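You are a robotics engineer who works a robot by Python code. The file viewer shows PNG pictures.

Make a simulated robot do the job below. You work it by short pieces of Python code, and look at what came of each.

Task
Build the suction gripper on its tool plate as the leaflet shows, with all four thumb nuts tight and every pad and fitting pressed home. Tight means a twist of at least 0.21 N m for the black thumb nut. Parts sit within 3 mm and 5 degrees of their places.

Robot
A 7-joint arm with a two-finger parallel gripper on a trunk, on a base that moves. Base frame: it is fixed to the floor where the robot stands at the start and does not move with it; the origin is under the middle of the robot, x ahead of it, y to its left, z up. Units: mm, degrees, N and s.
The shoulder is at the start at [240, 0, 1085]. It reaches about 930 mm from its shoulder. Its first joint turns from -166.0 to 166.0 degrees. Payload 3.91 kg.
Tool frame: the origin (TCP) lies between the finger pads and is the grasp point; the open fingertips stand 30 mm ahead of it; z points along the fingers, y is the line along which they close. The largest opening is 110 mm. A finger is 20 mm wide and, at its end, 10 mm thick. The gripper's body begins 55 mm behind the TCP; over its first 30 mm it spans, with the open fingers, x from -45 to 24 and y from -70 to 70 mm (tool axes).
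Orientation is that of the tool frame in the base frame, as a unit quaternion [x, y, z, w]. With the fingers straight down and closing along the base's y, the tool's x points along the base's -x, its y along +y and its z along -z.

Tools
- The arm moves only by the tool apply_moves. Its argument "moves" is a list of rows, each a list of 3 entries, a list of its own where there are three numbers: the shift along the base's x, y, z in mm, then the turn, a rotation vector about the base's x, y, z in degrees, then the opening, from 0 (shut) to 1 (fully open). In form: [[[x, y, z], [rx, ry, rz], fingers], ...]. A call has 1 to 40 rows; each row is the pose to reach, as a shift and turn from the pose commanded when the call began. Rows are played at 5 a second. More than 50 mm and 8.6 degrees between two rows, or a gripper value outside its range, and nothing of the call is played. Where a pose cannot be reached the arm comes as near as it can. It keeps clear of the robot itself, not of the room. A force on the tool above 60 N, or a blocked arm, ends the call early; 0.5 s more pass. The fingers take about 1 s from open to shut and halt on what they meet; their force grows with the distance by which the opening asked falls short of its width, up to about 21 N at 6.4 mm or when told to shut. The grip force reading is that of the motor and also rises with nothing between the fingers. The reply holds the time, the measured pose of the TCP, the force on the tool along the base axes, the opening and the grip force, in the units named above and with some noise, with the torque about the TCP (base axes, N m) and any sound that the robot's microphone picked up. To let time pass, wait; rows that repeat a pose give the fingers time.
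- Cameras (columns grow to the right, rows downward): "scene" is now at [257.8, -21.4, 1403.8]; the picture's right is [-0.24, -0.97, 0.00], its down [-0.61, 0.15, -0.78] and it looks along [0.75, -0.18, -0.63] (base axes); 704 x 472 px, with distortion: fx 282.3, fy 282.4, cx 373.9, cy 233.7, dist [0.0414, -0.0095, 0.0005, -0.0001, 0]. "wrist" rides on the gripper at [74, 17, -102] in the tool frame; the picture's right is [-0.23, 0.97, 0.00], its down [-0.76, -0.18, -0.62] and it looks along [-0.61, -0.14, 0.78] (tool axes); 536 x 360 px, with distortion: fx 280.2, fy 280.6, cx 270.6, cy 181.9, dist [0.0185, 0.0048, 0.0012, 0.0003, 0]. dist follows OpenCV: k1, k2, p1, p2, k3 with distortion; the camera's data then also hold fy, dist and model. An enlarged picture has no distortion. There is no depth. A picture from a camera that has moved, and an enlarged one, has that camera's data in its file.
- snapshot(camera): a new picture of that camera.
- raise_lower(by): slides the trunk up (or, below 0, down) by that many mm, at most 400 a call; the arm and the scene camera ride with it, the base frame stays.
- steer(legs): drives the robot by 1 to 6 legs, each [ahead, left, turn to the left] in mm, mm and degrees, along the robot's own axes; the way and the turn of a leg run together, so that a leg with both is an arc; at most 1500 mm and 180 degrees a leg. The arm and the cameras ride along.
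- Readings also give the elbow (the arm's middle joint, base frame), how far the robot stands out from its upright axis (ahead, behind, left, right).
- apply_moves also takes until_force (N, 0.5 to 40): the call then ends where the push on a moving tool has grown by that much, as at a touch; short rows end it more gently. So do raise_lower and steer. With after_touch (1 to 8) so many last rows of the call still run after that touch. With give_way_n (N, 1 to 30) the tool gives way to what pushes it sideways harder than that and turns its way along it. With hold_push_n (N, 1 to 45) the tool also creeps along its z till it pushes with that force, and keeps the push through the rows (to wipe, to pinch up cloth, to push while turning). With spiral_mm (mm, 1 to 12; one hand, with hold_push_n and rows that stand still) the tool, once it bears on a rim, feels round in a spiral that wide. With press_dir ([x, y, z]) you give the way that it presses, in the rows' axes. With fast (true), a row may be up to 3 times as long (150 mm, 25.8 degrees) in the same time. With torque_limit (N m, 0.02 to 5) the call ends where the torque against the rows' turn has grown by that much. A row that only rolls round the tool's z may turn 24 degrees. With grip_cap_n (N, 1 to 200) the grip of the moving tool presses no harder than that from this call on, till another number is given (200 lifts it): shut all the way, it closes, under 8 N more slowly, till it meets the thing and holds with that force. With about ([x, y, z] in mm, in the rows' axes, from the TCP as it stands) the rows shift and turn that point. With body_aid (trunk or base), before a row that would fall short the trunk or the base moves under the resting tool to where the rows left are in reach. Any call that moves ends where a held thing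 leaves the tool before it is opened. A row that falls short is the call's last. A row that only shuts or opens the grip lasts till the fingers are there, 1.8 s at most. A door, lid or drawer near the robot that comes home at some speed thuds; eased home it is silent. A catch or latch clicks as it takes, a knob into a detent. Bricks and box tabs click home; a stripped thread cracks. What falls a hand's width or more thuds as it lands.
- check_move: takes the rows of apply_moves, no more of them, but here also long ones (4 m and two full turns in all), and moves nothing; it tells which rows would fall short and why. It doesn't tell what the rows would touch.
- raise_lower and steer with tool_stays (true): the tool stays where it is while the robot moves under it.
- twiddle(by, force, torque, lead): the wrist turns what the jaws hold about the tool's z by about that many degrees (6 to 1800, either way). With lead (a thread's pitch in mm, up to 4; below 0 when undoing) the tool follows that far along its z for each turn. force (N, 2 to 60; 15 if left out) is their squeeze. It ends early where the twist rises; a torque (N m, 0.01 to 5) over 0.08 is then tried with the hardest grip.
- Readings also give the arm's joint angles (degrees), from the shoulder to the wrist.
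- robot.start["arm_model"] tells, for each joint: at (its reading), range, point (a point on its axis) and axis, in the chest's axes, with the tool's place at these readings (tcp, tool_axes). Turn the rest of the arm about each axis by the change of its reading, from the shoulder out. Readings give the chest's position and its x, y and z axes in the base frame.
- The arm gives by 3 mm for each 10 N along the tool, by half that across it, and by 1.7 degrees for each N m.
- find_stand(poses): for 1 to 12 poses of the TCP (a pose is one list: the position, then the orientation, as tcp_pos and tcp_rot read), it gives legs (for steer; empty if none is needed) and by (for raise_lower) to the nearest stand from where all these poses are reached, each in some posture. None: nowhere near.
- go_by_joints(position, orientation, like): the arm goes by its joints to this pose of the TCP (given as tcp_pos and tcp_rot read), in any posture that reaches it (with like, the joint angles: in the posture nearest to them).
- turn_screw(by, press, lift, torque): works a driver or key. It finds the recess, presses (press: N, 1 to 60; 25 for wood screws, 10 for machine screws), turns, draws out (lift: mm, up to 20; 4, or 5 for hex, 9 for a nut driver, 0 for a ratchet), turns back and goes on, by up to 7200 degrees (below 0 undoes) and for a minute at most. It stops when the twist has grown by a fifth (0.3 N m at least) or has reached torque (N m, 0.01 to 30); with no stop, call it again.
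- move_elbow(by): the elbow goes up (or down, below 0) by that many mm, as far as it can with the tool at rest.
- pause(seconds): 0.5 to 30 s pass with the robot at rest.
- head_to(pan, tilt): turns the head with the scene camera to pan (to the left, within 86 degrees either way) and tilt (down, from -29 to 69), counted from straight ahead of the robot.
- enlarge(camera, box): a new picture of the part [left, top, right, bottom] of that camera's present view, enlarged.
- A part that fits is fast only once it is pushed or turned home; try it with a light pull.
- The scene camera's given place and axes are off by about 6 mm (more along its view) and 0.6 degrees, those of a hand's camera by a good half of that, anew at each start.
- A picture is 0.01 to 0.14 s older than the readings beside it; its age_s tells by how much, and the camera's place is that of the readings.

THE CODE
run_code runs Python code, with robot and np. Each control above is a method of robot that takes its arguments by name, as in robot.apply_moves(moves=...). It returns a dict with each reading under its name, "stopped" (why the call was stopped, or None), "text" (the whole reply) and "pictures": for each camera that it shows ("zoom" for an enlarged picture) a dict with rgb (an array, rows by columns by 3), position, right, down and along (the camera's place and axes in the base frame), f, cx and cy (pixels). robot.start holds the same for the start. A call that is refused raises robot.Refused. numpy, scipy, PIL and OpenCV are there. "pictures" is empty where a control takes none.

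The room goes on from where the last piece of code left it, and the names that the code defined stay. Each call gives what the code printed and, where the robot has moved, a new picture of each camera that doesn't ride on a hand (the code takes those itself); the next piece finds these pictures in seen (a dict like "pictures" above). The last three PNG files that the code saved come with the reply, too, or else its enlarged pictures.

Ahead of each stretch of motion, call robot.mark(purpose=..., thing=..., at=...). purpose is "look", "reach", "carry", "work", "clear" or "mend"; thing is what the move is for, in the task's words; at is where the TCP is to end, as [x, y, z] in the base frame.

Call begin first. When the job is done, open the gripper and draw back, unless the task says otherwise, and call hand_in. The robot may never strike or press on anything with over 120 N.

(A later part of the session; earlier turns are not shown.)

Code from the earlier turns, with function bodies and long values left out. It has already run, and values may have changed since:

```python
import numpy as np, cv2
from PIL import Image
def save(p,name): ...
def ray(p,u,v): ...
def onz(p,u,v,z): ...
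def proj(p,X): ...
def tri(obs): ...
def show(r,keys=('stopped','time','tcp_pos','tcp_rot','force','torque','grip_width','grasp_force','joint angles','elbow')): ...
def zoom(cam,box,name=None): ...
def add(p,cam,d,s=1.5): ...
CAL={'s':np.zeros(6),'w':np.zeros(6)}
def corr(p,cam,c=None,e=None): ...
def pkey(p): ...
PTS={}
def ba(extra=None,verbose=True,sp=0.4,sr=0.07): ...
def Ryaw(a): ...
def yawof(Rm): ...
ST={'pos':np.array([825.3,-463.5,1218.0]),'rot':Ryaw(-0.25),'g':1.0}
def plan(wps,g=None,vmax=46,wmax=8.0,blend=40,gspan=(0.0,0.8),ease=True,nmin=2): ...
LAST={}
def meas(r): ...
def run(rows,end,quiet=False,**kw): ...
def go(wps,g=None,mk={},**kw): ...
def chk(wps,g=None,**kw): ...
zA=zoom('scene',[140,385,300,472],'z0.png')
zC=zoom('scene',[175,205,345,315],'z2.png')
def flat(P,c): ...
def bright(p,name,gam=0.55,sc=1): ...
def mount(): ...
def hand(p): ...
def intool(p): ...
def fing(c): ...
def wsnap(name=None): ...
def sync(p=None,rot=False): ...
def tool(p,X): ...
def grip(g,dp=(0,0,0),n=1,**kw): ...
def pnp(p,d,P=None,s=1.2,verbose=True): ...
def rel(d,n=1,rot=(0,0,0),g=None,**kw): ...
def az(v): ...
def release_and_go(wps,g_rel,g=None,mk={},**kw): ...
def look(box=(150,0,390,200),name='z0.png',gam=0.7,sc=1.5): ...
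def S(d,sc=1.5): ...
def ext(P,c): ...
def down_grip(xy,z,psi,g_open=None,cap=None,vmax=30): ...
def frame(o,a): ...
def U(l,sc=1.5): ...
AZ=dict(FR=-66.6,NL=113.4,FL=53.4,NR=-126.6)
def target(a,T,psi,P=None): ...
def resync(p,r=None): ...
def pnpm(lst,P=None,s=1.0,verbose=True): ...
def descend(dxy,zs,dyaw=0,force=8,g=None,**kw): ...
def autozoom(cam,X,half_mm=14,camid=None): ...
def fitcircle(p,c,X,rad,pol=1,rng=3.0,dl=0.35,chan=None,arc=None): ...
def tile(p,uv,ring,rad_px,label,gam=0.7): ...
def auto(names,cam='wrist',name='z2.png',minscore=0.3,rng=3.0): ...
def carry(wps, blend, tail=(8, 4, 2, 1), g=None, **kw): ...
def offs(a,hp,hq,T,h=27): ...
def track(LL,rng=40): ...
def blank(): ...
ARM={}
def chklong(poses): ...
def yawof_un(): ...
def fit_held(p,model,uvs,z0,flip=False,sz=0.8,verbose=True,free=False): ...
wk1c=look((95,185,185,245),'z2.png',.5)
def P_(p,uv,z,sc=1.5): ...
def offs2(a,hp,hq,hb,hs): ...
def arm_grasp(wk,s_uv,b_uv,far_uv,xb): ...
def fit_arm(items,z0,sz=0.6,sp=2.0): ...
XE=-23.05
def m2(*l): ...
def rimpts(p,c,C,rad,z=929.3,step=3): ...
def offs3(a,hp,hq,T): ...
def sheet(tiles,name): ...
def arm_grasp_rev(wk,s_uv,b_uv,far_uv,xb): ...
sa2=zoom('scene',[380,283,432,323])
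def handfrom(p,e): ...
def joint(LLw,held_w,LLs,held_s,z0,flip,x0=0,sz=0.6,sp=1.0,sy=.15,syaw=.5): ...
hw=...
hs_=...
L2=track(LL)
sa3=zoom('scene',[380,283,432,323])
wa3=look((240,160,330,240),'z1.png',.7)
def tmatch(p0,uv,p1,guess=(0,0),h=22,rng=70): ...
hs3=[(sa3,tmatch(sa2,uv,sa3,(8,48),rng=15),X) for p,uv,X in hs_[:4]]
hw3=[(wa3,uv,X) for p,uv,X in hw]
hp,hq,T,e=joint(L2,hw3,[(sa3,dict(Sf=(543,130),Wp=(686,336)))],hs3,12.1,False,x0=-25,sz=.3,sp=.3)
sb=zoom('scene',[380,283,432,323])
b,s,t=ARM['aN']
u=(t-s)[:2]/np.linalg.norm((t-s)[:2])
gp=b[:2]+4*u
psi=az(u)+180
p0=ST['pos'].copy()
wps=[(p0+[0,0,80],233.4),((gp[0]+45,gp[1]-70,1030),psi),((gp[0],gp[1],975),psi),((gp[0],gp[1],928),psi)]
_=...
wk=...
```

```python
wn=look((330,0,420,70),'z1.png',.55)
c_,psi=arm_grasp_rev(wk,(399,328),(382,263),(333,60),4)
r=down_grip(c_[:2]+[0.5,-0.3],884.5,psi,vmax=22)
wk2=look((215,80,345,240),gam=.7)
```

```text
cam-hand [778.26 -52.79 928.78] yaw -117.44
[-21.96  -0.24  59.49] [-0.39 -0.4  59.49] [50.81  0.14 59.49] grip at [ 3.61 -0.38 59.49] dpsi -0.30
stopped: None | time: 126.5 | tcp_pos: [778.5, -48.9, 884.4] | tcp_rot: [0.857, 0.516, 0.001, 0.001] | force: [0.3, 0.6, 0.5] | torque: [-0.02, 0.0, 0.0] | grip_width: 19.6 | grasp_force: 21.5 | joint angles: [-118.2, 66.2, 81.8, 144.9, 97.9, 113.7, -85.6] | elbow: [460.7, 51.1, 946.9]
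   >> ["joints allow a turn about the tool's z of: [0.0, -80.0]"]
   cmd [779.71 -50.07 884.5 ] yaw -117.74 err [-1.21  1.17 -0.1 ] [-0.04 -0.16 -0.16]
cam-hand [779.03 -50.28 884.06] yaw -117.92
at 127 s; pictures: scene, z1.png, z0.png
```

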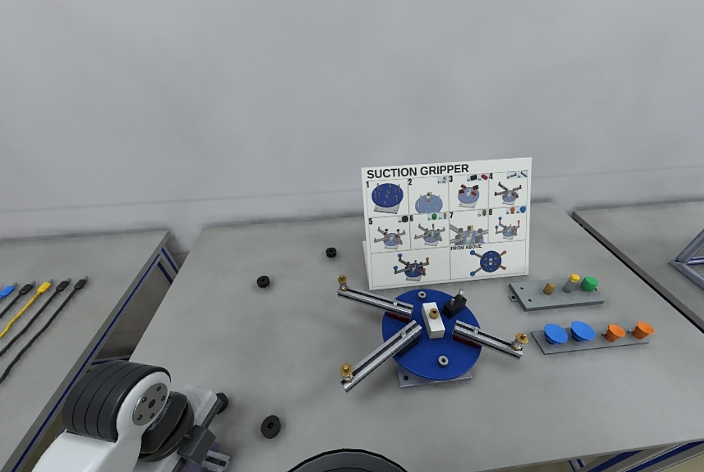

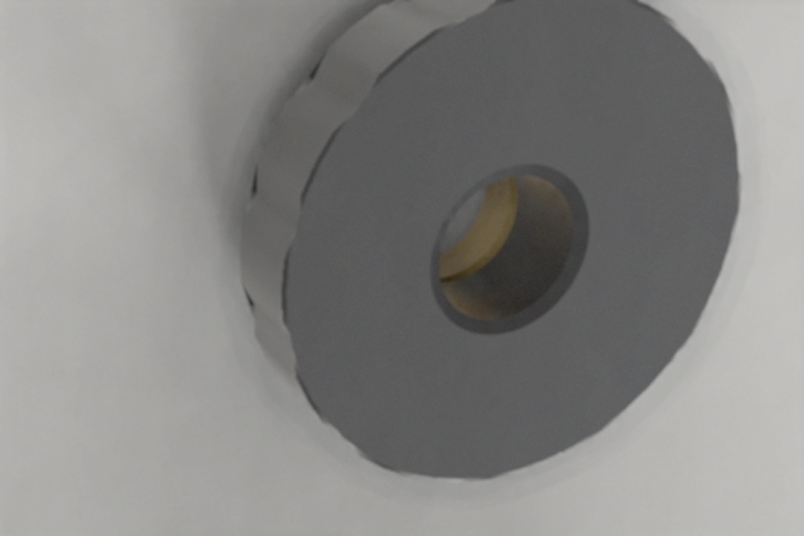

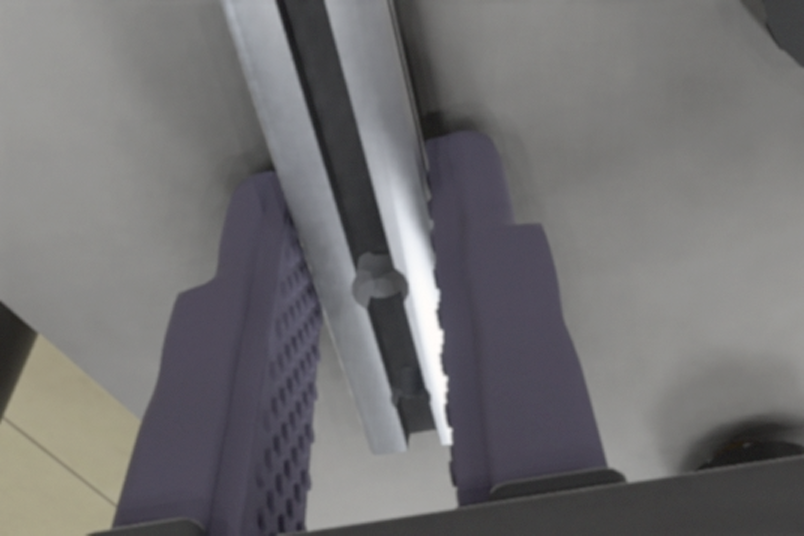

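```python
zt=884.25-869.8
hs=P_(wk2,(409,394),zt); hb=P_(wk2,(380,287),zt); print(hs,hb)
a='FR'; psiT=AZ[a]+180; xy=(PTS['st'+a]-Ryaw(psiT).apply([hb[0],0,0]))[:2]; zb=zt+20; print(xy,zb)
p0=ST['pos'].copy()
robot.mark(purpose='carry',thing='second short arm',at=[xy[0],xy[1],956.8+zb])
r=go([(p0+[0,0,70],242.2),((880,-130,1075),222)],blend=[35])
```

```text
[-26.74  -0.02  14.45] [-4.59  0.12 14.45]
[ 896.78 -527.42] 34.450000000000045
stopped: None | time: 128.3 | tcp_pos: [881.0, -129.1, 1077.0] | tcp_rot: [0.933, 0.359, -0.001, -0.001] | force: [0.0, 0.3, -0.3] | torque: [0.02, 0.07, -0.01] | grip_width: 19.7 | grasp_force: 21.2 | joint angles: [-93.0, 106.3, 62.8, 128.4, 59.9, 100.0, -84.3] | elbow: [598.2, 83.8, 1204.1]
   >> ["joints allow a turn about the tool's z of: [260.0, -30.0]"]
   cmd [ 880. -130. 1075.] yaw -138.00 err [1.  0.9 2. ] [0.07 0.15 0.09]
at 128 s; pictures: scene
```

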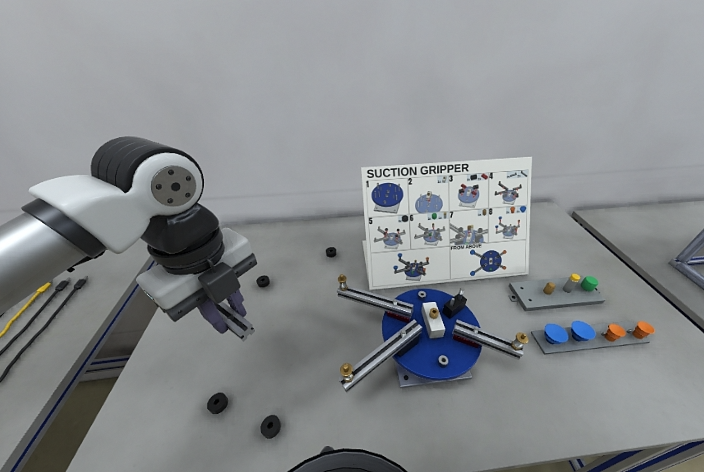

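```python
zh=985.8+zb+5
r=carry([((xy[0],xy[1],1072),psiT),((xy[0],xy[1],zh),psiT)],blend=[18],tail=(6,3,1.5))
wa=look((60,0,480,260))
sa2=zoom('scene',[435,272,495,318]); bright(sa2,'z1.png',.7)
wa1=look((240,140,330,230),'z2.png',.7)
LL=auto(['Sf','Sn','stNR'],minscore=.6,name='z3.png')
print([list(d) for _,d in LL])
```

```text
stopped: None | time: 132.4 | tcp_pos: [897.9, -525.2, 1027.3] | tcp_rot: [0.837, -0.547, -0.001, 0.0] | force: [-0.4, 0.3, -0.5] | torque: [0.03, -0.01, 0.0] | grip_width: 19.7 | grasp_force: 21.2 | joint angles: [-21.1, 106.1, 77.2, 116.9, 69.7, 93.7, -32.2] | elbow: [922.1, -162.9, 1196.1]
   >> ["joints allow a turn about the tool's z of: [210.0, -140.0]"]
   cmd [ 896.78 -527.42 1025.25] yaw 113.40 err [1.12 2.22 2.05] [0.06 0.1  0.27]
cam-hand [ 898.28 -527.38 1026.37] yaw 113.73
cam-hand [ 898.28 -527.38 1026.37] yaw 113.73
[['Sf'], ['Sn'], ['stNR']]
at 132 s; pictures: scene, z1.png, z2.png, z3.png
```

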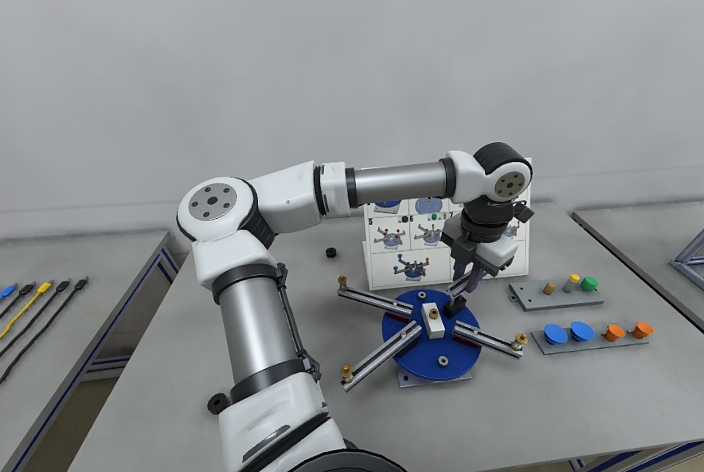

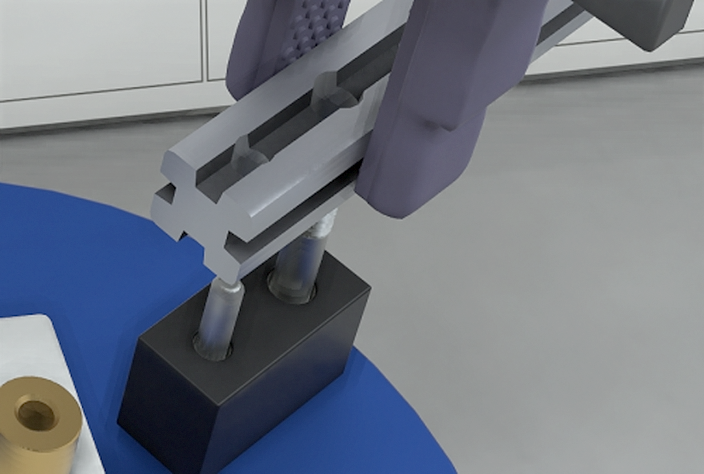

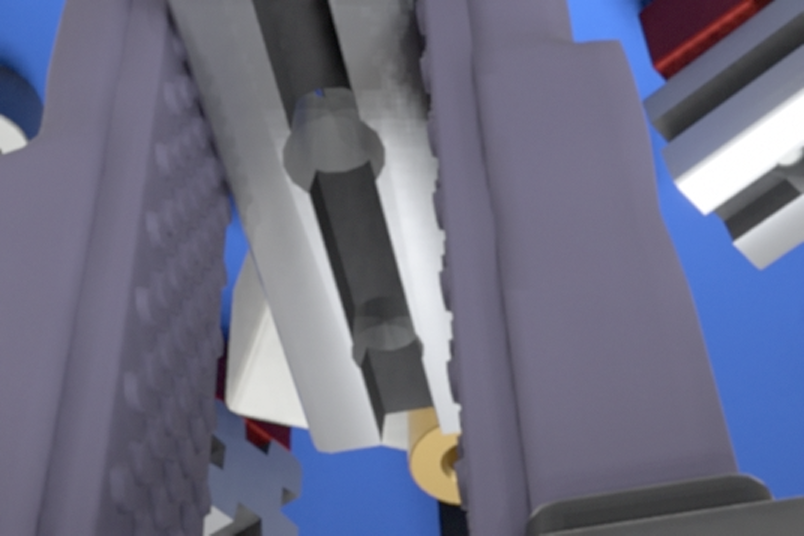

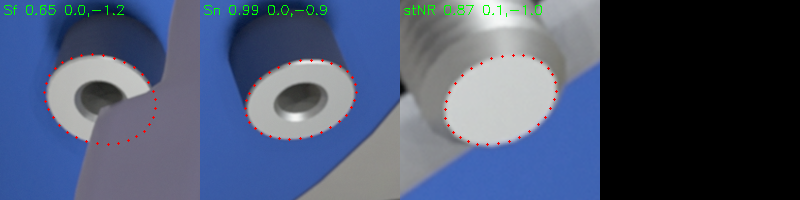

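```python
hw=[(wa1,m2((292,130),(309,193)),(11.45,3,0)),(wa1,m2((359,118),(376,177)),(11.45,-3,0)),(wa1,m2((354,338),(361,367)),(-11.45,3,0)),(wa1,m2((416,334),(422,357)),(-11.45,-3,0)),(wa1,(382,444),(XE,3,0))]
hs_=[(sa2,(196,172),(XE,3,0)),(sa2,(223,191),(XE,-3,0)),(sa2,(178,241),(XE,3,-20)),(sa2,(204,262),(XE,-3,-20))]
hp,hq,T,e=joint(LL,hw,[(sa2,dict(pFR=(229,283),Wp=(36,414)))],hs_,14.45,False,x0=-16)
_=offs3('FR',hp,hq,T)
```

```text
ew [-0.05  1.    0.06  0.   -0.02  0.01] es [-0.08 -0.1   0.18  0.    0.   -0.02] part [-16.55   0.06  14.85   0.06  -0.28   0.08] 
hand [ 898.25 -526.37 1026.42] res [-0.1  0.3 -0.1 -0.3  0.5 -0.2 -0.   0.3 -0.6 -0.4 -0.4 -0.1  0.5  0.5 -0.5  1.7  0.3 -0.3 -0.1 -1.4  0.6 -1.2  0.3 -0.1  0.   0.6 -0.1  0.7]
stud off [-0.99 -1.58 -5.16] pin off [ -1.03  -1.89 -17.23] yaw off -0.27
at 132 s; pictures: none, as the robot has not moved
```

```python
ST['pos']=hp
r=descend((-0.65,-1.25),[1025,1023,1021,1019,1015.5,1013,1011.5],dyaw=-0.1,force=7)
L2=track(LL[1:]); hp,hq,ee=pnpm(L2,s=1.5); _=offs3('FR',hp,hq,T); blank()
```

```text
stopped: None | time: 134.2 | tcp_pos: [896.6, -527.5, 1012.0] | tcp_rot: [0.835, -0.55, -0.001, 0.0] | force: [-0.5, -0.5, -1.3] | torque: [-0.01, -0.01, 0.03] | grip_width: 19.7 | grasp_force: 21.0 | joint angles: [-20.8, 105.1, 78.9, 117.9, 71.3, 92.4, -32.3] | elbow: [921.8, -167.4, 1191.7]
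   >> ["joints allow a turn about the tool's z of: [210.0, -140.0]"]
   cmd [ 897.6  -527.62 1011.5 ] yaw 113.30 err [-1.    0.12  0.5 ] [ 0.06  0.1  -0.04]
Sn 0.94 [0.9 0.6]; stNR 0.98 [1.  0.4]; 
pnp e [-0.93 -0.36 -0.01 -0.02  0.01  0.01] hand [ 896.67 -528.02 1011.07] yaw 113.20 res [-0.1 -0.6  0.3  0.4]
stud off [ 0.55 -0.05 10.18] pin off [ 0.31 -0.46 -1.94] yaw off 0.28
at 134 s; pictures: scene, z2.png
```

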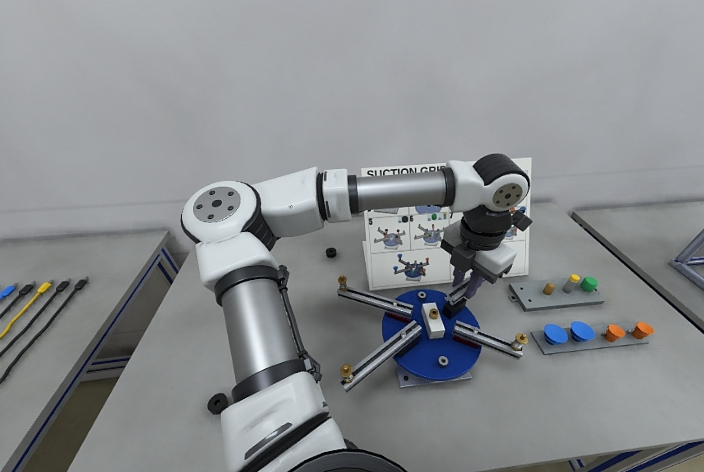

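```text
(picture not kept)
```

```python
ST['pos']=hp
r=descend((0.3,-0.35),[1010.3,1008.8,1007,1004,999,995,992.7,991,989.5],force=7)
sb=zoom('scene',[435,272,495,330]); bright(sb,'z0.png',.8)
wb=look((200,110,360,240),'z1.png',.7)
```

```text
stopped: stopped in row 5: the force on the tool changed by as much as was asked; the commanded pose now lies on the row's line, as far along as the tool got | time: 135.7 | tcp_pos: [896.8, -528.2, 1009.9] | tcp_rot: [0.835, -0.55, -0.001, 0.0] | force: [0.5, -0.3, -0.8] | torque: [0.01, 0.03, -0.03] | grip_width: 19.7 | grasp_force: 21.3 | joint angles: [-20.8, 105.1, 79.1, 118.0, 71.4, 92.3, -32.4] | elbow: [921.8, -167.4, 1191.7]
   >> ["joints allow a turn about the tool's z of: [210.0, -140.0]", "stopped in row 5: the force on the tool changed by as much as was asked; the commanded pose now lies on the row's line, as far along as the tool got"]
   cmd [ 896.97 -528.37  989.5 ] yaw 113.30 err [-0.17  0.17 20.4 ] [ 0.06  0.1  -0.04]
cam-hand [ 895.84 -528.21 1011.26] yaw 113.18
at 136 s; pictures: scene, z0.png, z1.png
```

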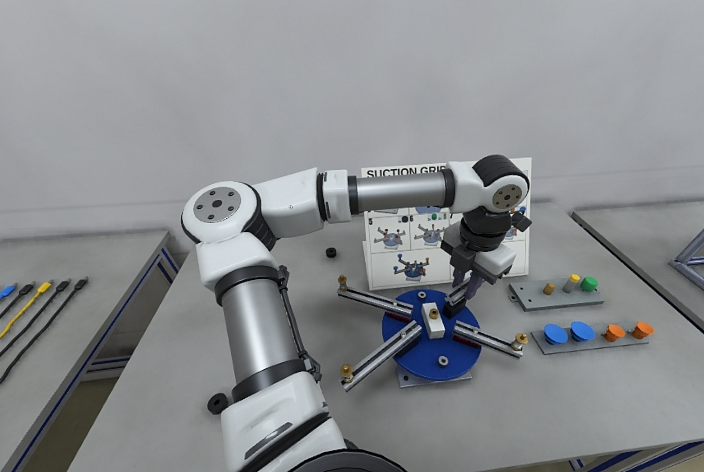

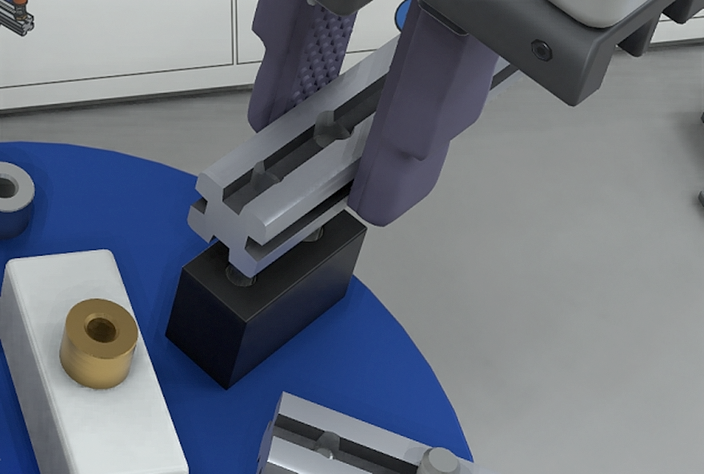

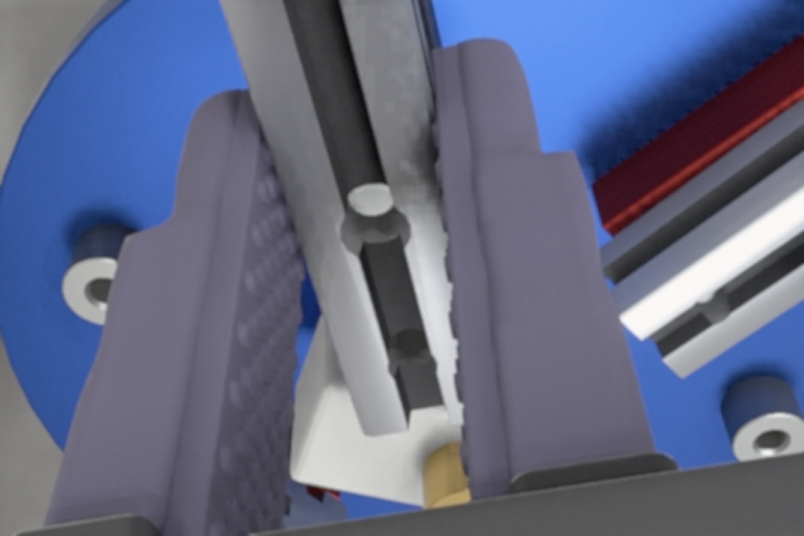

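```python
L3=track(LL[1:])
wa3=look((240,140,330,230),'z1.png',.7)
sa3=zoom('scene',[435,272,495,318]); bright(sa3,'z0.png',.7)
hw3=[]
for p,uv,X in hw:
    n=tmatch(wa1,U([uv])[0],wa3,rng=12,h=20); hw3.append((wa3,((n[0]+.5)*1.5-.5,(n[1]+.5)*1.5-.5),X))
print(); print([np.round(np.array(a[1])-np.array(b[1]),1).tolist() for a,b in zip(hw3,hw)])
hs3=[(sa3,tmatch(sa2,uv,sa3,(-8,60),rng=25,h=14),X) for p,uv,X in hs_]
wp=tmatch(sa2,(36,414),sa3,rng=6); print()
hp,hq,T2,e2=joint(L3,hw3,[(sa3,dict(Wp=wp))],hs3,14.7,False,x0=-16)
_=offs3('FR',hp,hq,T2)
hp_,hq_,ee=pnpm(L3,s=1.5); _=offs3('FR',hp_,hq_,T)
```

```text
Sn 0.82 [-2.   1.8]; stNR 0.97 [-2.   1.3]; 
cam-hand [ 895.84 -528.21 1011.26] yaw 113.18
[200.4 107.8] 0.93; [245.4 100.9] 0.89; [238.2 234.8] 1.00; [279.1 230.2] 1.00; [255.1 301.3] 0.28; 
[[0.3, 0.5], [0.9, 4.1], [0.0, -0.0], [-0.0, 0.1], [0.9, 8.2]]
[189.8 238.9] 0.99; [216.3 258. ] 0.98; [172.3 305.1] 0.68; [197.8 326.8] 0.77; [ 36.4 413.5] 0.98; 
ew [ 0.69  0.1  -1.87 -0.02 -0.02  0.01] es [-0.03  0.03  0.21  0.   -0.   -0.01] part [-16.92   0.03  15.05   0.04  -0.37   0.09] 
hand [ 896.55 -528.14 1009.36] res [ 0.1  0.   0.  -0.4 -0.7 -0.1 -0.2  0.6  0.3 -0.6 -0.2  2.6  0.5  0.5 -0.4 -5.2  0.7 -1.2  0.3  0.   0.1  0.6 -0.2  0.5]
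stud off [ 0.79 -0.24 12.12] pin off [ 0.54 -0.64 -0.  ] yaw off 0.29
pnp e [ 1.02 -0.35 -1.29 -0.02 -0.02  0.  ] hand [ 896.9  -528.6  1009.94] yaw 113.19 res [ 0.3 -0.3 -0.4 -0. ]
stud off [ 0.3   0.59 11.32] pin off [ 0.05  0.19 -0.76] yaw off 0.29
at 136 s; pictures: z1.png, z0.png
```

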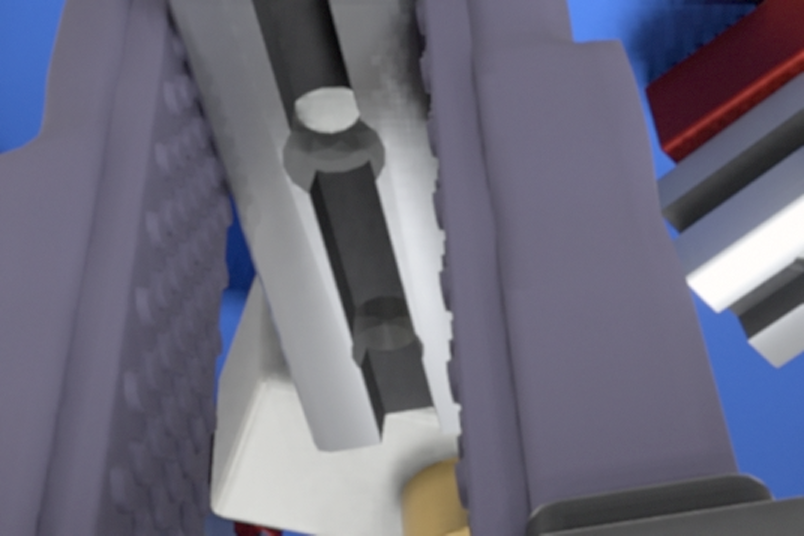

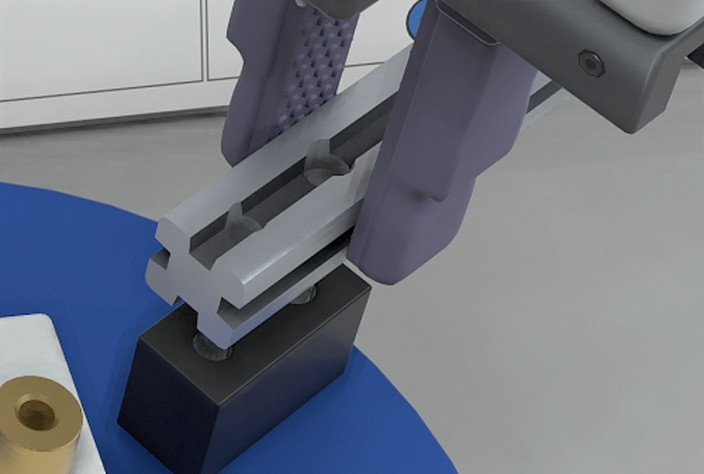

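```python
hw3=[(wa3,uv,X) for p,uv,X in hw]
L4=L3+[(wa3,S(dict(stFR=(327.5,106.5))))]
hp,hq,T2,e2=joint(L4,hw3,[(sa3,dict(Wp=wp))],hs3,14.7,False,x0=-16)
_=offs3('FR',hp,hq,T2)
hp_,hq_,ee=pnpm(L4,s=1.5); _=offs3('FR',hp_,hq_,T)
for zz in (22.5,23,23.5,24): print(zz,P_(wa3,(327.5,106.5),zz)-T([(11.45,0,-(zz-14.85))])[0])
```

```text
ew [ 0.77 -0.04 -1.92 -0.01  0.01 -0.01] es [-0.06  0.02  0.25 -0.   -0.   -0.01] part [-16.84   0.02  15.21   0.05  -0.42   0.08] 
hand [ 896.61 -528.26 1009.33] res [ 0.2  0.2  0.1  0.1 -0.1 -0.9 -0.9 -0.  -0.3 -0.1  0.6  0.6 -0.4  1.7  0.3 -0.3 -0.1 -1.5  0.8 -1.2  0.4 -0.   0.1  0.6 -0.1  0.5]
stud off [ 0.69 -0.08 12.31] pin off [ 0.44 -0.48  0.16] yaw off 0.31
pnp e [ 0.85 -0.32 -1.58 -0.01 -0.01 -0.02] hand [ 896.74 -528.54 1009.67] yaw 113.16 res [ 0.2  0.1 -0.7  0.4  0.4 -1. ]
stud off [ 0.46  0.52 11.59] pin off [ 0.2   0.11 -0.5 ] yaw off 0.32
22.5 [ 0.01 -0.57 -0.05]
23 [-0.32 -0.64 -0.05]
23.5 [-0.64 -0.72 -0.05]
24 [-0.97 -0.79 -0.05]
at 136 s; pictures: none, as the robot has not moved
```

```python
ST['pos']=hp_
r=descend((0.55,0.2),[1010,1009,1007.5,1005.5,1001,996,993,991,989.5],dyaw=0.1,force=7)
sb=zoom('scene',[435,272,495,330]); bright(sb,'z0.png',.8)
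wb=look((240,140,330,230),'z1.png',.7)
```

```text
stopped: None | time: 137.6 | tcp_pos: [897.4, -526.5, 993.1] | tcp_rot: [0.836, -0.548, 0.001, -0.001] | force: [-1.3, -3.5, 6.0] | torque: [-0.01, 0.11, 0.04] | grip_width: 19.7 | grasp_force: 20.8 | joint angles: [-20.9, 104.0, 81.1, 119.0, 73.5, 90.7, -32.9] | elbow: [924.0, -164.9, 1181.2]
   >> ["joints allow a turn about the tool's z of: [200.0, -140.0]"]
   cmd [ 897.29 -528.34  989.5 ] yaw 113.40 err [0.11 1.84 3.6 ] [ 0.03 -0.16  0.11]
cam-hand [ 896.55 -529.53  992.04] yaw 113.43
at 138 s; pictures: scene, z0.png, z1.png
```

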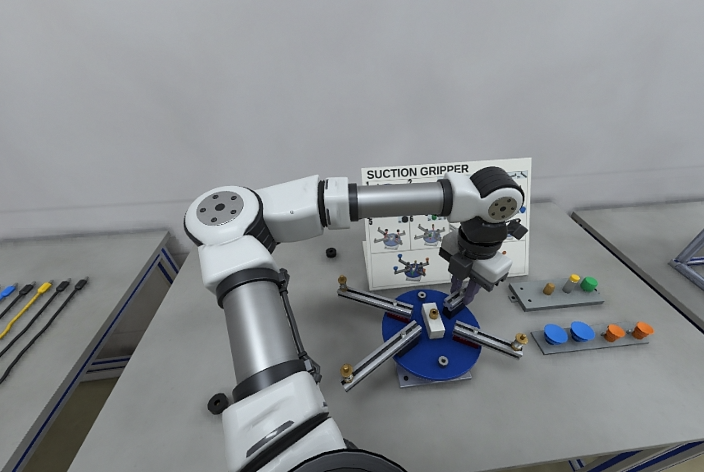

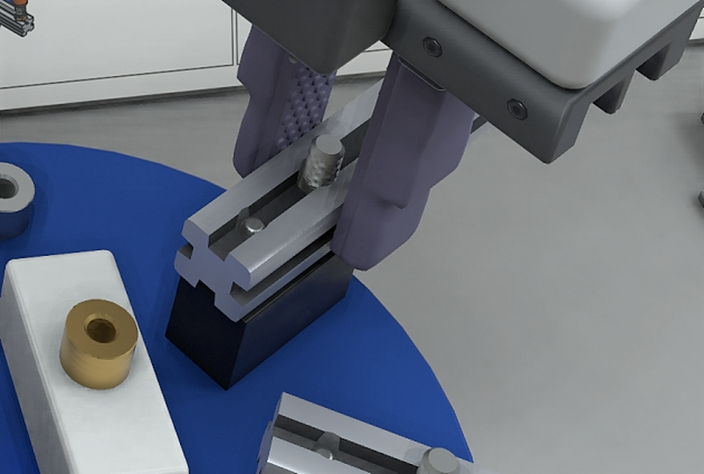

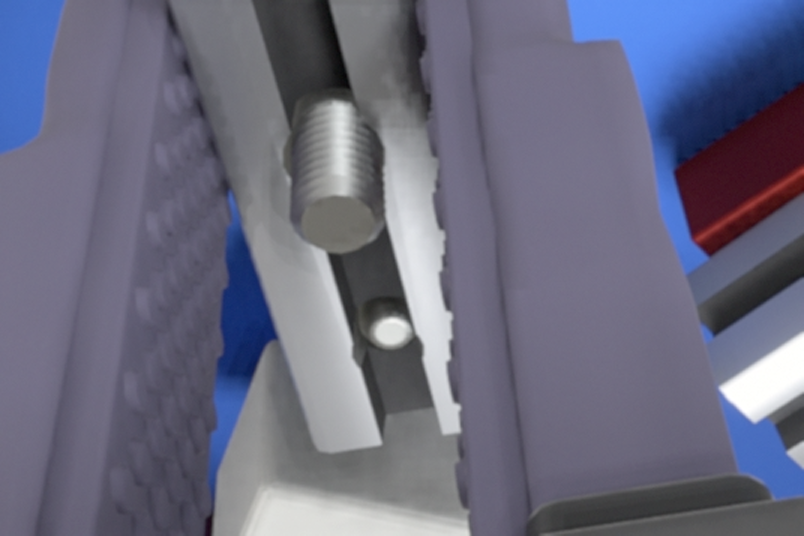

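```python
_=ba(ext,verbose=False,sp=1.0,sr=0.08)
for k in ['nutA','nutB','nutC','nutD']: print(k,PTS[k])
c=corr(zA,'s'); nA=onz(c,330,119,869); nB=onz(c,568,224,869); c=corr(zC,'s'); nD=onz(c,358,316,869); nC=onz(c,644,194,869); print(nA,nB,nC,nD)
DB=np.array([-55,-74,0.])
p0=ST['pos'].copy(); ST['psi']=113.4; g=nB-DB
wps=[(p0+[0,0,85],113.4),((g[0]+25,g[1]-90,1070),215),((g[0],g[1],1000),233.4),((g[0],g[1],940),233.4)]
_=chklong([(w_[0],w_[1]) for w_ in wps]+[((g[0],g[1],885),233.4)])
if 'every row' in _['text']:
    robot.mark(purpose='clear',thing='second short arm',at=(p0+[0,0,70]).tolist())
    r=grip(38/110)
    robot.mark(purpose='reach',thing='black thumb nut',at=[nB[0],nB[1],886])
    r=go(wps,blend=[30,60,20],g=50/110)
    r=robot.steer(legs=[[float(DB[0]),float(DB[1]),0]]); LAST['r']=r; print(r['text'])
    wk=look((190,30,350,170),gam=.55)
```

```text
nutA [854.33 -58.82 867.99]
nutB [ 795.28 -149.98  867.99]
nutC [1191.04 -297.77  867.99]
nutD [1124.84 -118.35  867.99]
[854.52 -59.11 869.  ] [ 795.47 -150.27  869.  ] [1191.4  -297.95  869.  ] [1124.79 -118.64  869.  ]
every row is in reach
stopped: None | time: 138.8 | tcp_pos: [897.4, -526.5, 993.1] | tcp_rot: [0.836, -0.548, 0.001, -0.001] | force: [-0.4, 0.8, -0.5] | torque: [-0.01, -0.02, -0.01] | grip_width: 37.7 | grasp_force: 0.0 | joint angles: [-20.9, 104.1, 81.1, 119.1, 73.5, 90.7, -33.0] | elbow: [923.1, -165.3, 1181.8]
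   >> ['mean force: [-0.17, -0.44, 0.07]', "joints allow a turn about the tool's z of: [200.0, -140.0]"]
   cmd [ 897.29 -528.34  989.5 ] yaw 113.40 err [0.11 1.84 3.6 ] [ 0.03 -0.16  0.11]
stopped: None | time: 143.2 | tcp_pos: [852.7, -75.6, 939.4] | tcp_rot: [0.893, 0.45, -0.001, 0.001] | force: [0.1, -0.5, -0.3] | torque: [0.05, -0.02, 0.02] | grip_width: 49.8 | grasp_force: 0.0 | joint angles: [-103.9, 96.1, 81.9, 137.3, 79.8, 90.8, -87.7] | elbow: [535.9, 99.3, 1130.7]
   >> ["joints allow a turn about the tool's z of: [260.0, -80.0]"]
   cmd [850.47 -76.27 940.  ] yaw -126.60 err [ 2.23  0.67 -0.6 ] [-0.15  0.05  0.09]
time: 144.8
tcp_pos: [798.6, -149.0, 940.2]
tcp_rot: [0.893, 0.45, 0.0, 0.0]
force: [0.2, 0.1, 0.4]
torque: [0.02, -0.04, 0.0]
grip_width: 49.8
grasp_force: 0.0
joint angles: [-103.9, 96.2, 81.8, 137.3, 79.8, 90.8, -87.8]
elbow: [482.5, 25.6, 1135.6]
trunk travel left (down, up): [-605.0, 77.0]
robot x, y, heading: [288.0, -332.0, -0.5]
stands out: [589.0, 340.0, 426.0, 340.0]
chest position: [431.1, -330.6, 1089.0]
chest axes: [[1.0, -0.003, 0.0002], [0.003, 1.0, 0.0004], [-0.0002, -0.0004, 1.0]]
head pan, tilt: [-13.7, 39.1]
cam-hand [ 798.49 -149.81  941.4 ] yaw -126.38
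at 145 s; pictures: scene, z0.png
```

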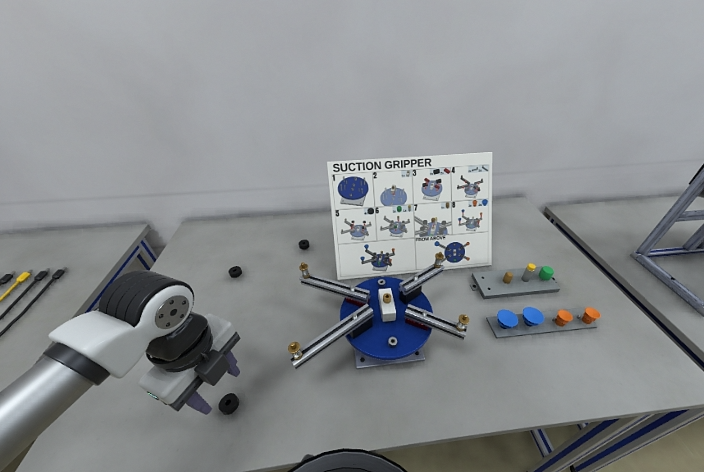

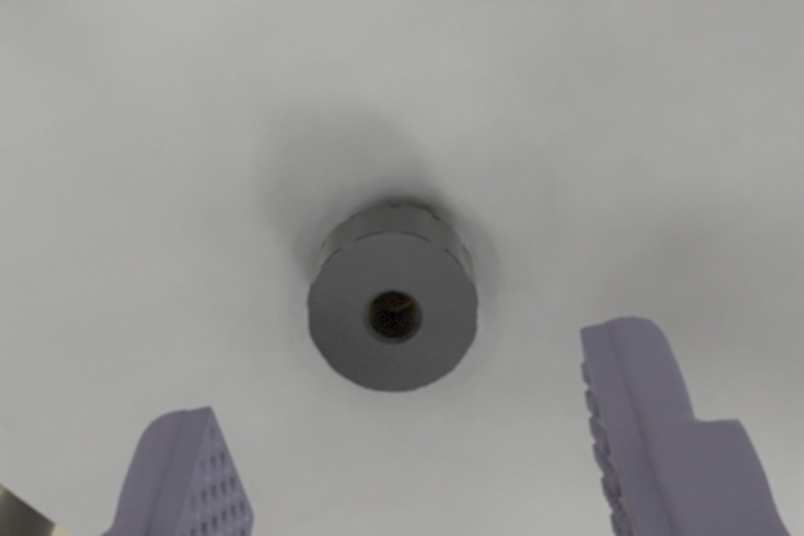

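```python
sk=zoom('scene',[195,378,265,428]); bright(sk,'z1.png',.5)
wk1=look((225,70,315,140),'z0.png',.5)
sp=zoom('scene',[325,265,445,375]); bright(sp,'z2.png',.8)
```

```text
cam-hand [ 798.49 -149.81  941.4 ] yaw -126.38
at 145 s; pictures: z1.png, z0.png, z2.png
```

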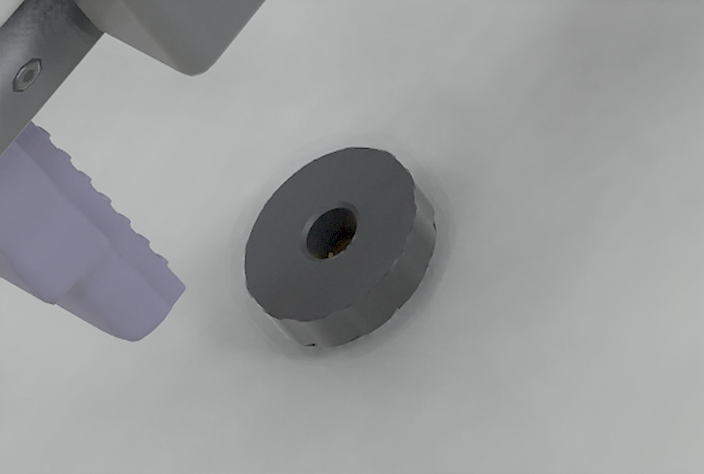

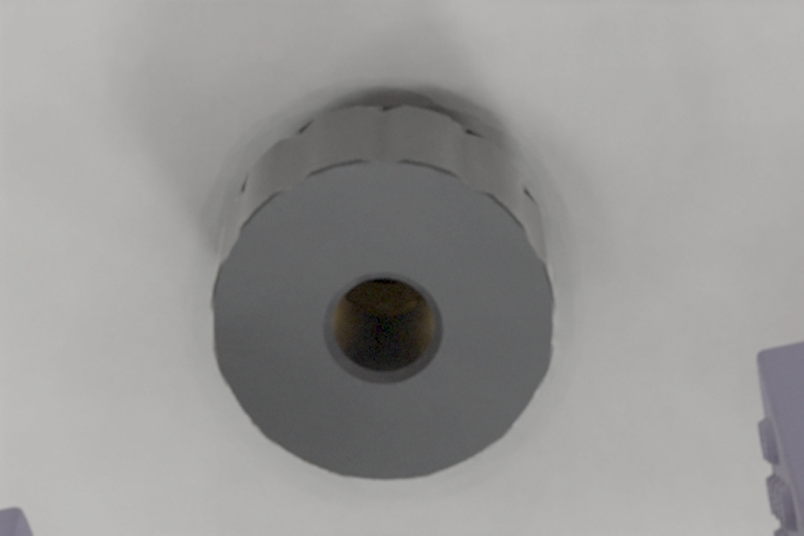

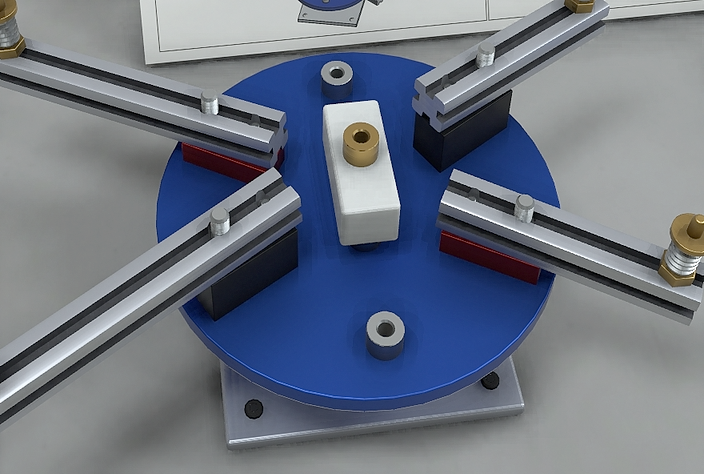

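```python
add(sp,'s',dict(Sf=(337,72),Wp=(361,136),Sn=(386,328),stFL=(208,95),stNL=(219,215),stNR=(526,201),stFR=(487,48)),1.5)
add(sk,'s',dict(nutB=(330,231)),1.5); add(wk1,'w',S(dict(nutB=(382.5,327.5))),1.0)
add(wk1c,'w',S(dict(nutC=(402,314))),1.5); add(wn,'w',S(dict(nutA=(510,249))),1.5)
_=ba(ext,verbose=False,sp=1.0,sr=0.08); print(CAL)
for k in ['nutA','nutB','nutC','nutD','Sn','Wp']: print(k,PTS[k])
hp,hq,ee=pnpm([(wk1,S(dict(nutB=(382.5,327.5))))])
zt=hp[2]-PTS['nutB'][2]; c0=P_(wk1,(382.5,327.5),zt); print(c0,'dia',np.linalg.norm(P_(wk1,(212,322),zt)-P_(wk1,(554,326),zt)),'bore',np.linalg.norm(P_(wk1,(332,325),zt)-P_(wk1,(434,325),zt)))
top=P_(wk1,(385,158),zt); o,dd=ray(intool(wk1),*U([(385,105)])[0]); t=np.linalg.norm((top-o)[:2])/np.linalg.norm(dd[:2]); print('body height',(o+dd*t)[2]-zt,top)
```

```text
{'s': array([ -0.03,   1.74, -12.3 ,  -0.39,  -0.11,  -0.06]), 'w': array([ 0.66, -1.85, -0.93, -0.27, -0.27, -0.14])}
nutA [854.64 -57.97 868.59]
nutB [ 795.39 -149.47  868.62]
nutC [1191.55 -297.89  868.6 ]
nutD [1125.21 -117.92  868.59]
Sn [ 795.75 -446.86  940.45]
Wp [ 865.18 -454.77  978.63]
pnp e [ 0.66  0.41 -0.35  0.01 -0.01  0.  ] hand [ 799.18 -149.38  941.02] yaw -126.38 res [ 0.  -0.1]
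[-2.2  -3.25 72.4 ] dia 29.516307697981734 bore 8.806213235915973
body height 12.255180852053854 [12.24  0.45 72.4 ]
at 145 s; pictures: none, as the robot has not moved
```

```python
ST['pos']=hp; ST['rot']=Ryaw(yawof(hq))
c_=PTS['nutB']; psi=yawof(hq)
r=go([((c_[0]+0.8,c_[1]-0.6,915),psi),((c_[0]+0.8,c_[1]-0.6,885.5),psi)],g=42/110,blend=10,vmax=22)
def nutfit(zt,guess=(0,0),name='z0.png',rng=4):
    p=zoom('wrist',[215,110,325,200]); t=intool(p)
    ch=lambda im: im.mean(2)
    best=None
    uv,s,d,ring=fitcircle(p,t,np.array([guess[0],guess[1],zt]),4.4,pol=-1,rng=rng,chan=ch)
    a=(255*(p['rgb']/255.)**.5).astype(np.uint8); a=cv2.resize(a,None,fx=1.5,fy=1.5,interpolation=cv2.INTER_CUBIC)
    X=np.array([guess[0]+d[0],guess[1]+d[1],zt]); th=np.linspace(0,2*np.pi,48,endpoint=False)
    for rad in (5.1,14.75):
        for x,y in proj(t,X+np.c_[rad*np.cos(th),rad*np.sin(th),0*th]): cv2.circle(a,(int(round(1.5*x+.25)),int(round(1.5*y+.25))),1,(255,0,0),-1)
    Image.fromarray(a).save(name); print('nut',X,'score %.2f'%s); return p,X
resync(wsnap()); print(ST['pos'])
wn1,X=nutfit(ST['pos'][2]-868.6)
```

```text
stopped: None | time: 146.3 | tcp_pos: [794.8, -149.8, 886.5] | tcp_rot: [0.892, 0.452, -0.001, 0.001] | force: [0.2, -0.6, -0.2] | torque: [0.02, 0.03, -0.01] | grip_width: 46.9 | grasp_force: 0.1 | joint angles: [-104.0, 93.1, 90.9, 138.6, 88.5, 87.1, -88.4] | elbow: [481.3, 25.2, 1106.6]
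   >> ["joints allow a turn about the tool's z of: [260.0, -80.0]"]
   cmd [ 796.19 -150.07  885.5 ] yaw -126.38 err [-1.39  0.27  1.  ] [-0.15  0.05  0.12]
[ 795.18 -150.43  886.6 ]
nut [ 1.03 -0.86 18.  ] score 0.89
at 146 s; pictures: scene, z0.png
```

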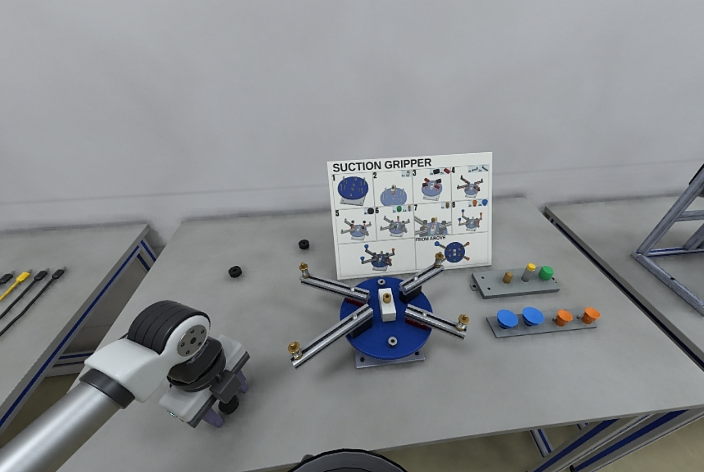

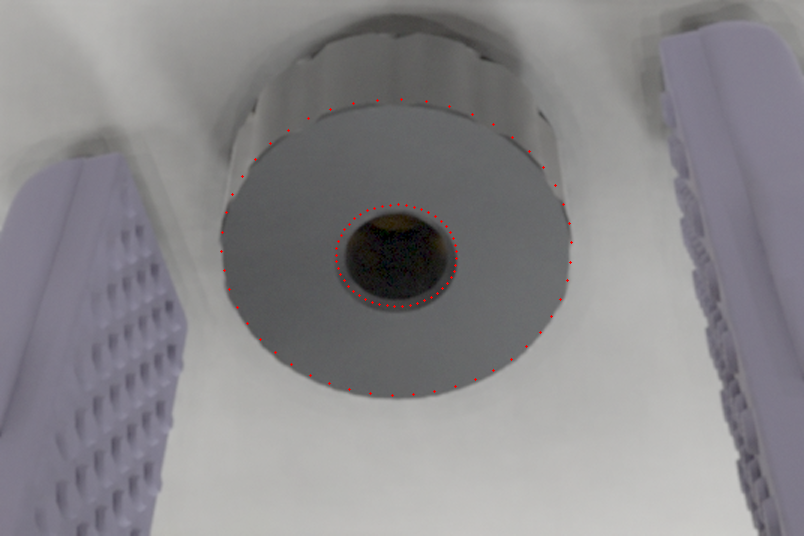

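```python
def nutfit(zt,guess=(0,0),name='z0.png',rng=4,box=(215,110,325,200)):
    p=zoom('wrist',list(box)); t=intool(p)
    uv,s,d,ring=fitcircle(p,t,np.array([guess[0],guess[1],zt+0.7]),4.4,pol=-1,rng=rng,chan=lambda im: im.mean(2))
    a=(255*(p['rgb']/255.)**.5).astype(np.uint8); a=cv2.resize(a,None,fx=1.5,fy=1.5,interpolation=cv2.INTER_CUBIC)
    X=np.array([guess[0]+d[0],guess[1]+d[1],zt]); th=np.linspace(0,2*np.pi,48,endpoint=False)
    for rad in (5.1,14.75):
        for x,y in proj(t,X+np.c_[rad*np.cos(th),rad*np.sin(th),0*th]): cv2.circle(a,(int(round(1.5*x+.25)),int(round(1.5*y+.25))),1,(255,0,0),-1)
    Image.fromarray(a).save(name); print('nut',X,'score %.2f'%s); return p,X
def close_with(dw,gmid,**kw):
    dw=[float(x) for x in dw]
    return run([[dw,[0,0,0],gmid],[dw,[0,0,0],0.0]],(ST['pos']+np.array(dw),ST['rot'],0.0),**kw)
dw=ST['rot'].apply([0.6,-0.9,0.5])
r=close_with(dw,36/110)
z_prev=ST['pos'][2]; resync(wsnap()); print(ST['pos'])
zt=(ST['pos'][2]+z_prev)/2-868.6
wn1,XN=nutfit(zt)
```

```text
stopped: None | time: 147.0 | tcp_pos: [793.7, -149.0, 886.4] | tcp_rot: [0.893, 0.451, -0.001, 0.0] | force: [-0.2, -0.1, 0.4] | torque: [0.03, -0.01, 0.03] | grip_width: 27.8 | grasp_force: 20.8 | joint angles: [-104.2, 93.1, 90.9, 138.7, 88.5, 87.1, -88.2] | elbow: [476.6, 27.0, 1108.2]
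   >> ["joints allow a turn about the tool's z of: [260.0, -80.0]"]
   cmd [ 794.81 -149.42  886.1 ] yaw -126.38 err [-1.11  0.42  0.3 ] [-0.05  0.1  -0.03]
[ 794.33 -149.09  886.18]
nut [ 0.11  0.12 17.54] score 0.84
at 147 s; pictures: scene, z0.png
```

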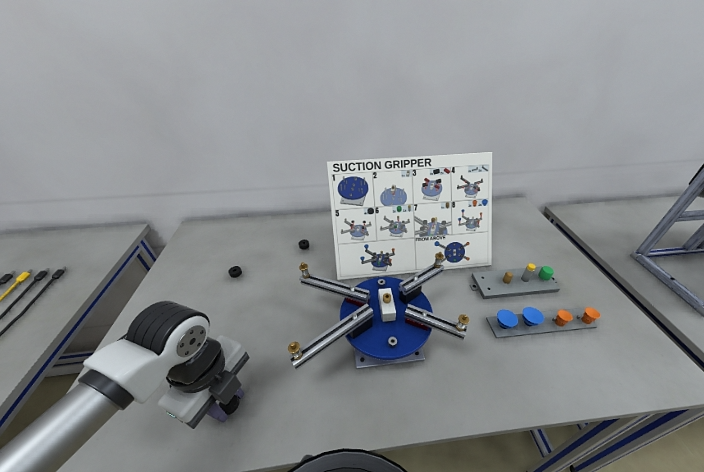

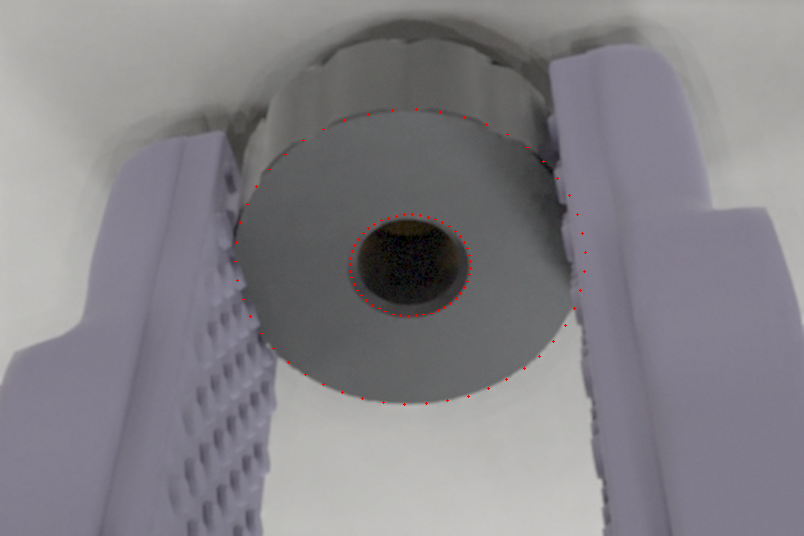

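```python
a='FR'; psi=233.4; zb=XN[2]+18.8; xy=(PTS['st'+a]-Ryaw(psi).apply([XN[0],XN[1],0]))[:2]
p0=ST['pos'].copy(); zh=PTS['st'+a][2]+zb+5
robot.mark(purpose='carry',thing='black thumb nut',at=[xy[0],xy[1],zh-7])
r=carry([(p0+[0,0,60],psi),((p0[0]+35,p0[1]-40,1072),psi),((xy[0],xy[1],1072),psi),((xy[0],xy[1],zh),psi)],blend=[25,45,18],tail=(6,3,1.5))
wa=look((60,0,480,260))
sa2=zoom('scene',[385,255,445,305]); bright(sa2,'z1.png',.6)
LL=auto(['Sn','stNR','Sf'],minscore=.6)
```

```text
stopped: None | time: 150.8 | tcp_pos: [896.5, -522.2, 1026.7] | tcp_rot: [0.893, 0.451, -0.001, 0.001] | force: [0.7, -0.7, 0.1] | torque: [0.0, 0.0, -0.02] | grip_width: 27.7 | grasp_force: 21.4 | joint angles: [-34.9, 110.0, 79.3, 117.1, 67.4, 89.8, -137.9] | elbow: [827.3, -168.2, 1219.7]
   >> ["joints allow a turn about the tool's z of: [310.0, -40.0]"]
   cmd [ 894.75 -523.37 1027.7 ] yaw -126.60 err [ 1.75  1.17 -1.  ] [-0.15  0.05  0.19]
cam-hand [ 896.22 -523.66 1026.46] yaw -126.37
at 151 s; pictures: scene, z0.png, z1.png, z2.png
```

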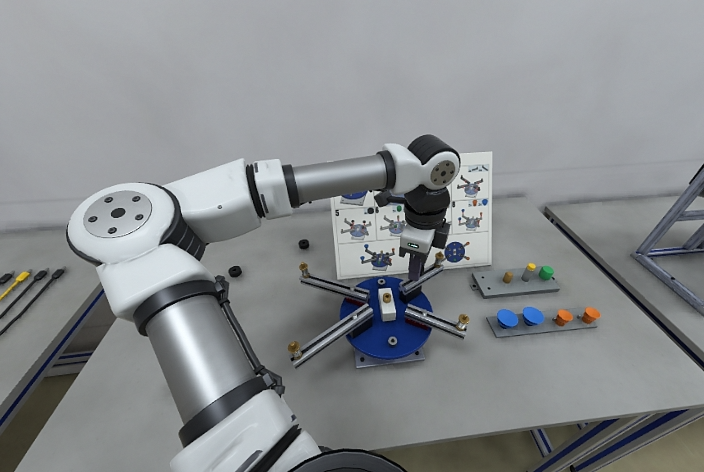

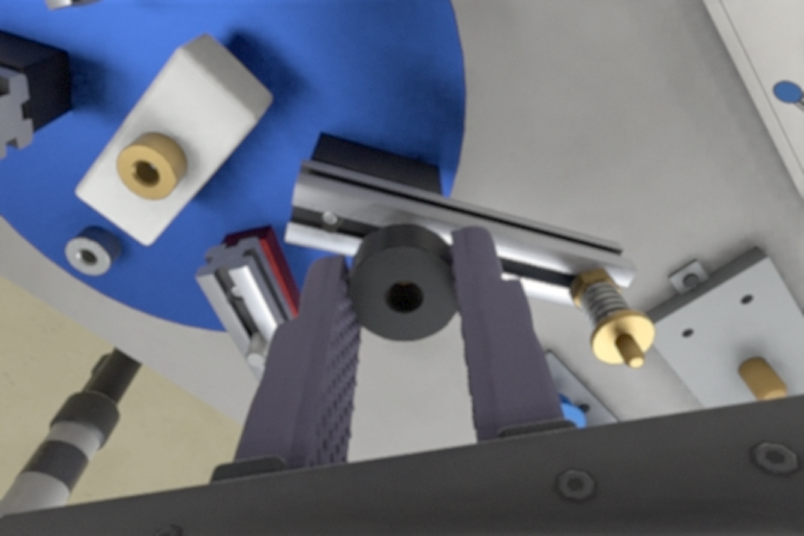

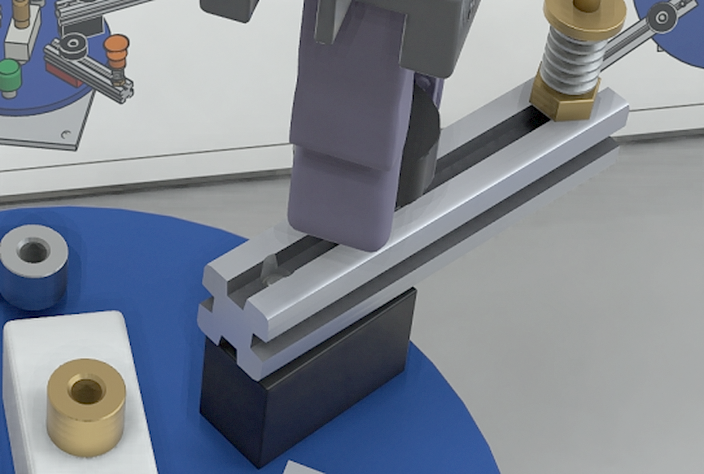

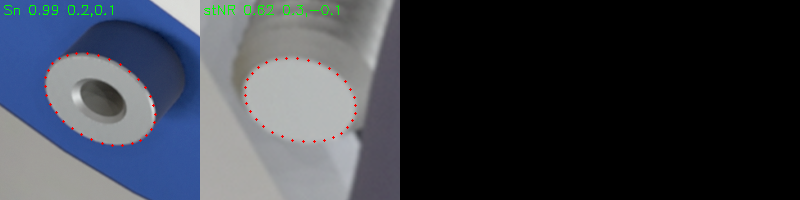

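```python
wa1=look((100,55,190,120),'z0.png',.9)
wa2=look((190,85,280,145),'z1.png',.9)
```

```text
cam-hand [ 896.22 -523.66 1026.46] yaw -126.37
cam-hand [ 896.22 -523.66 1026.46] yaw -126.37
at 151 s; pictures: z0.png, z1.png
```

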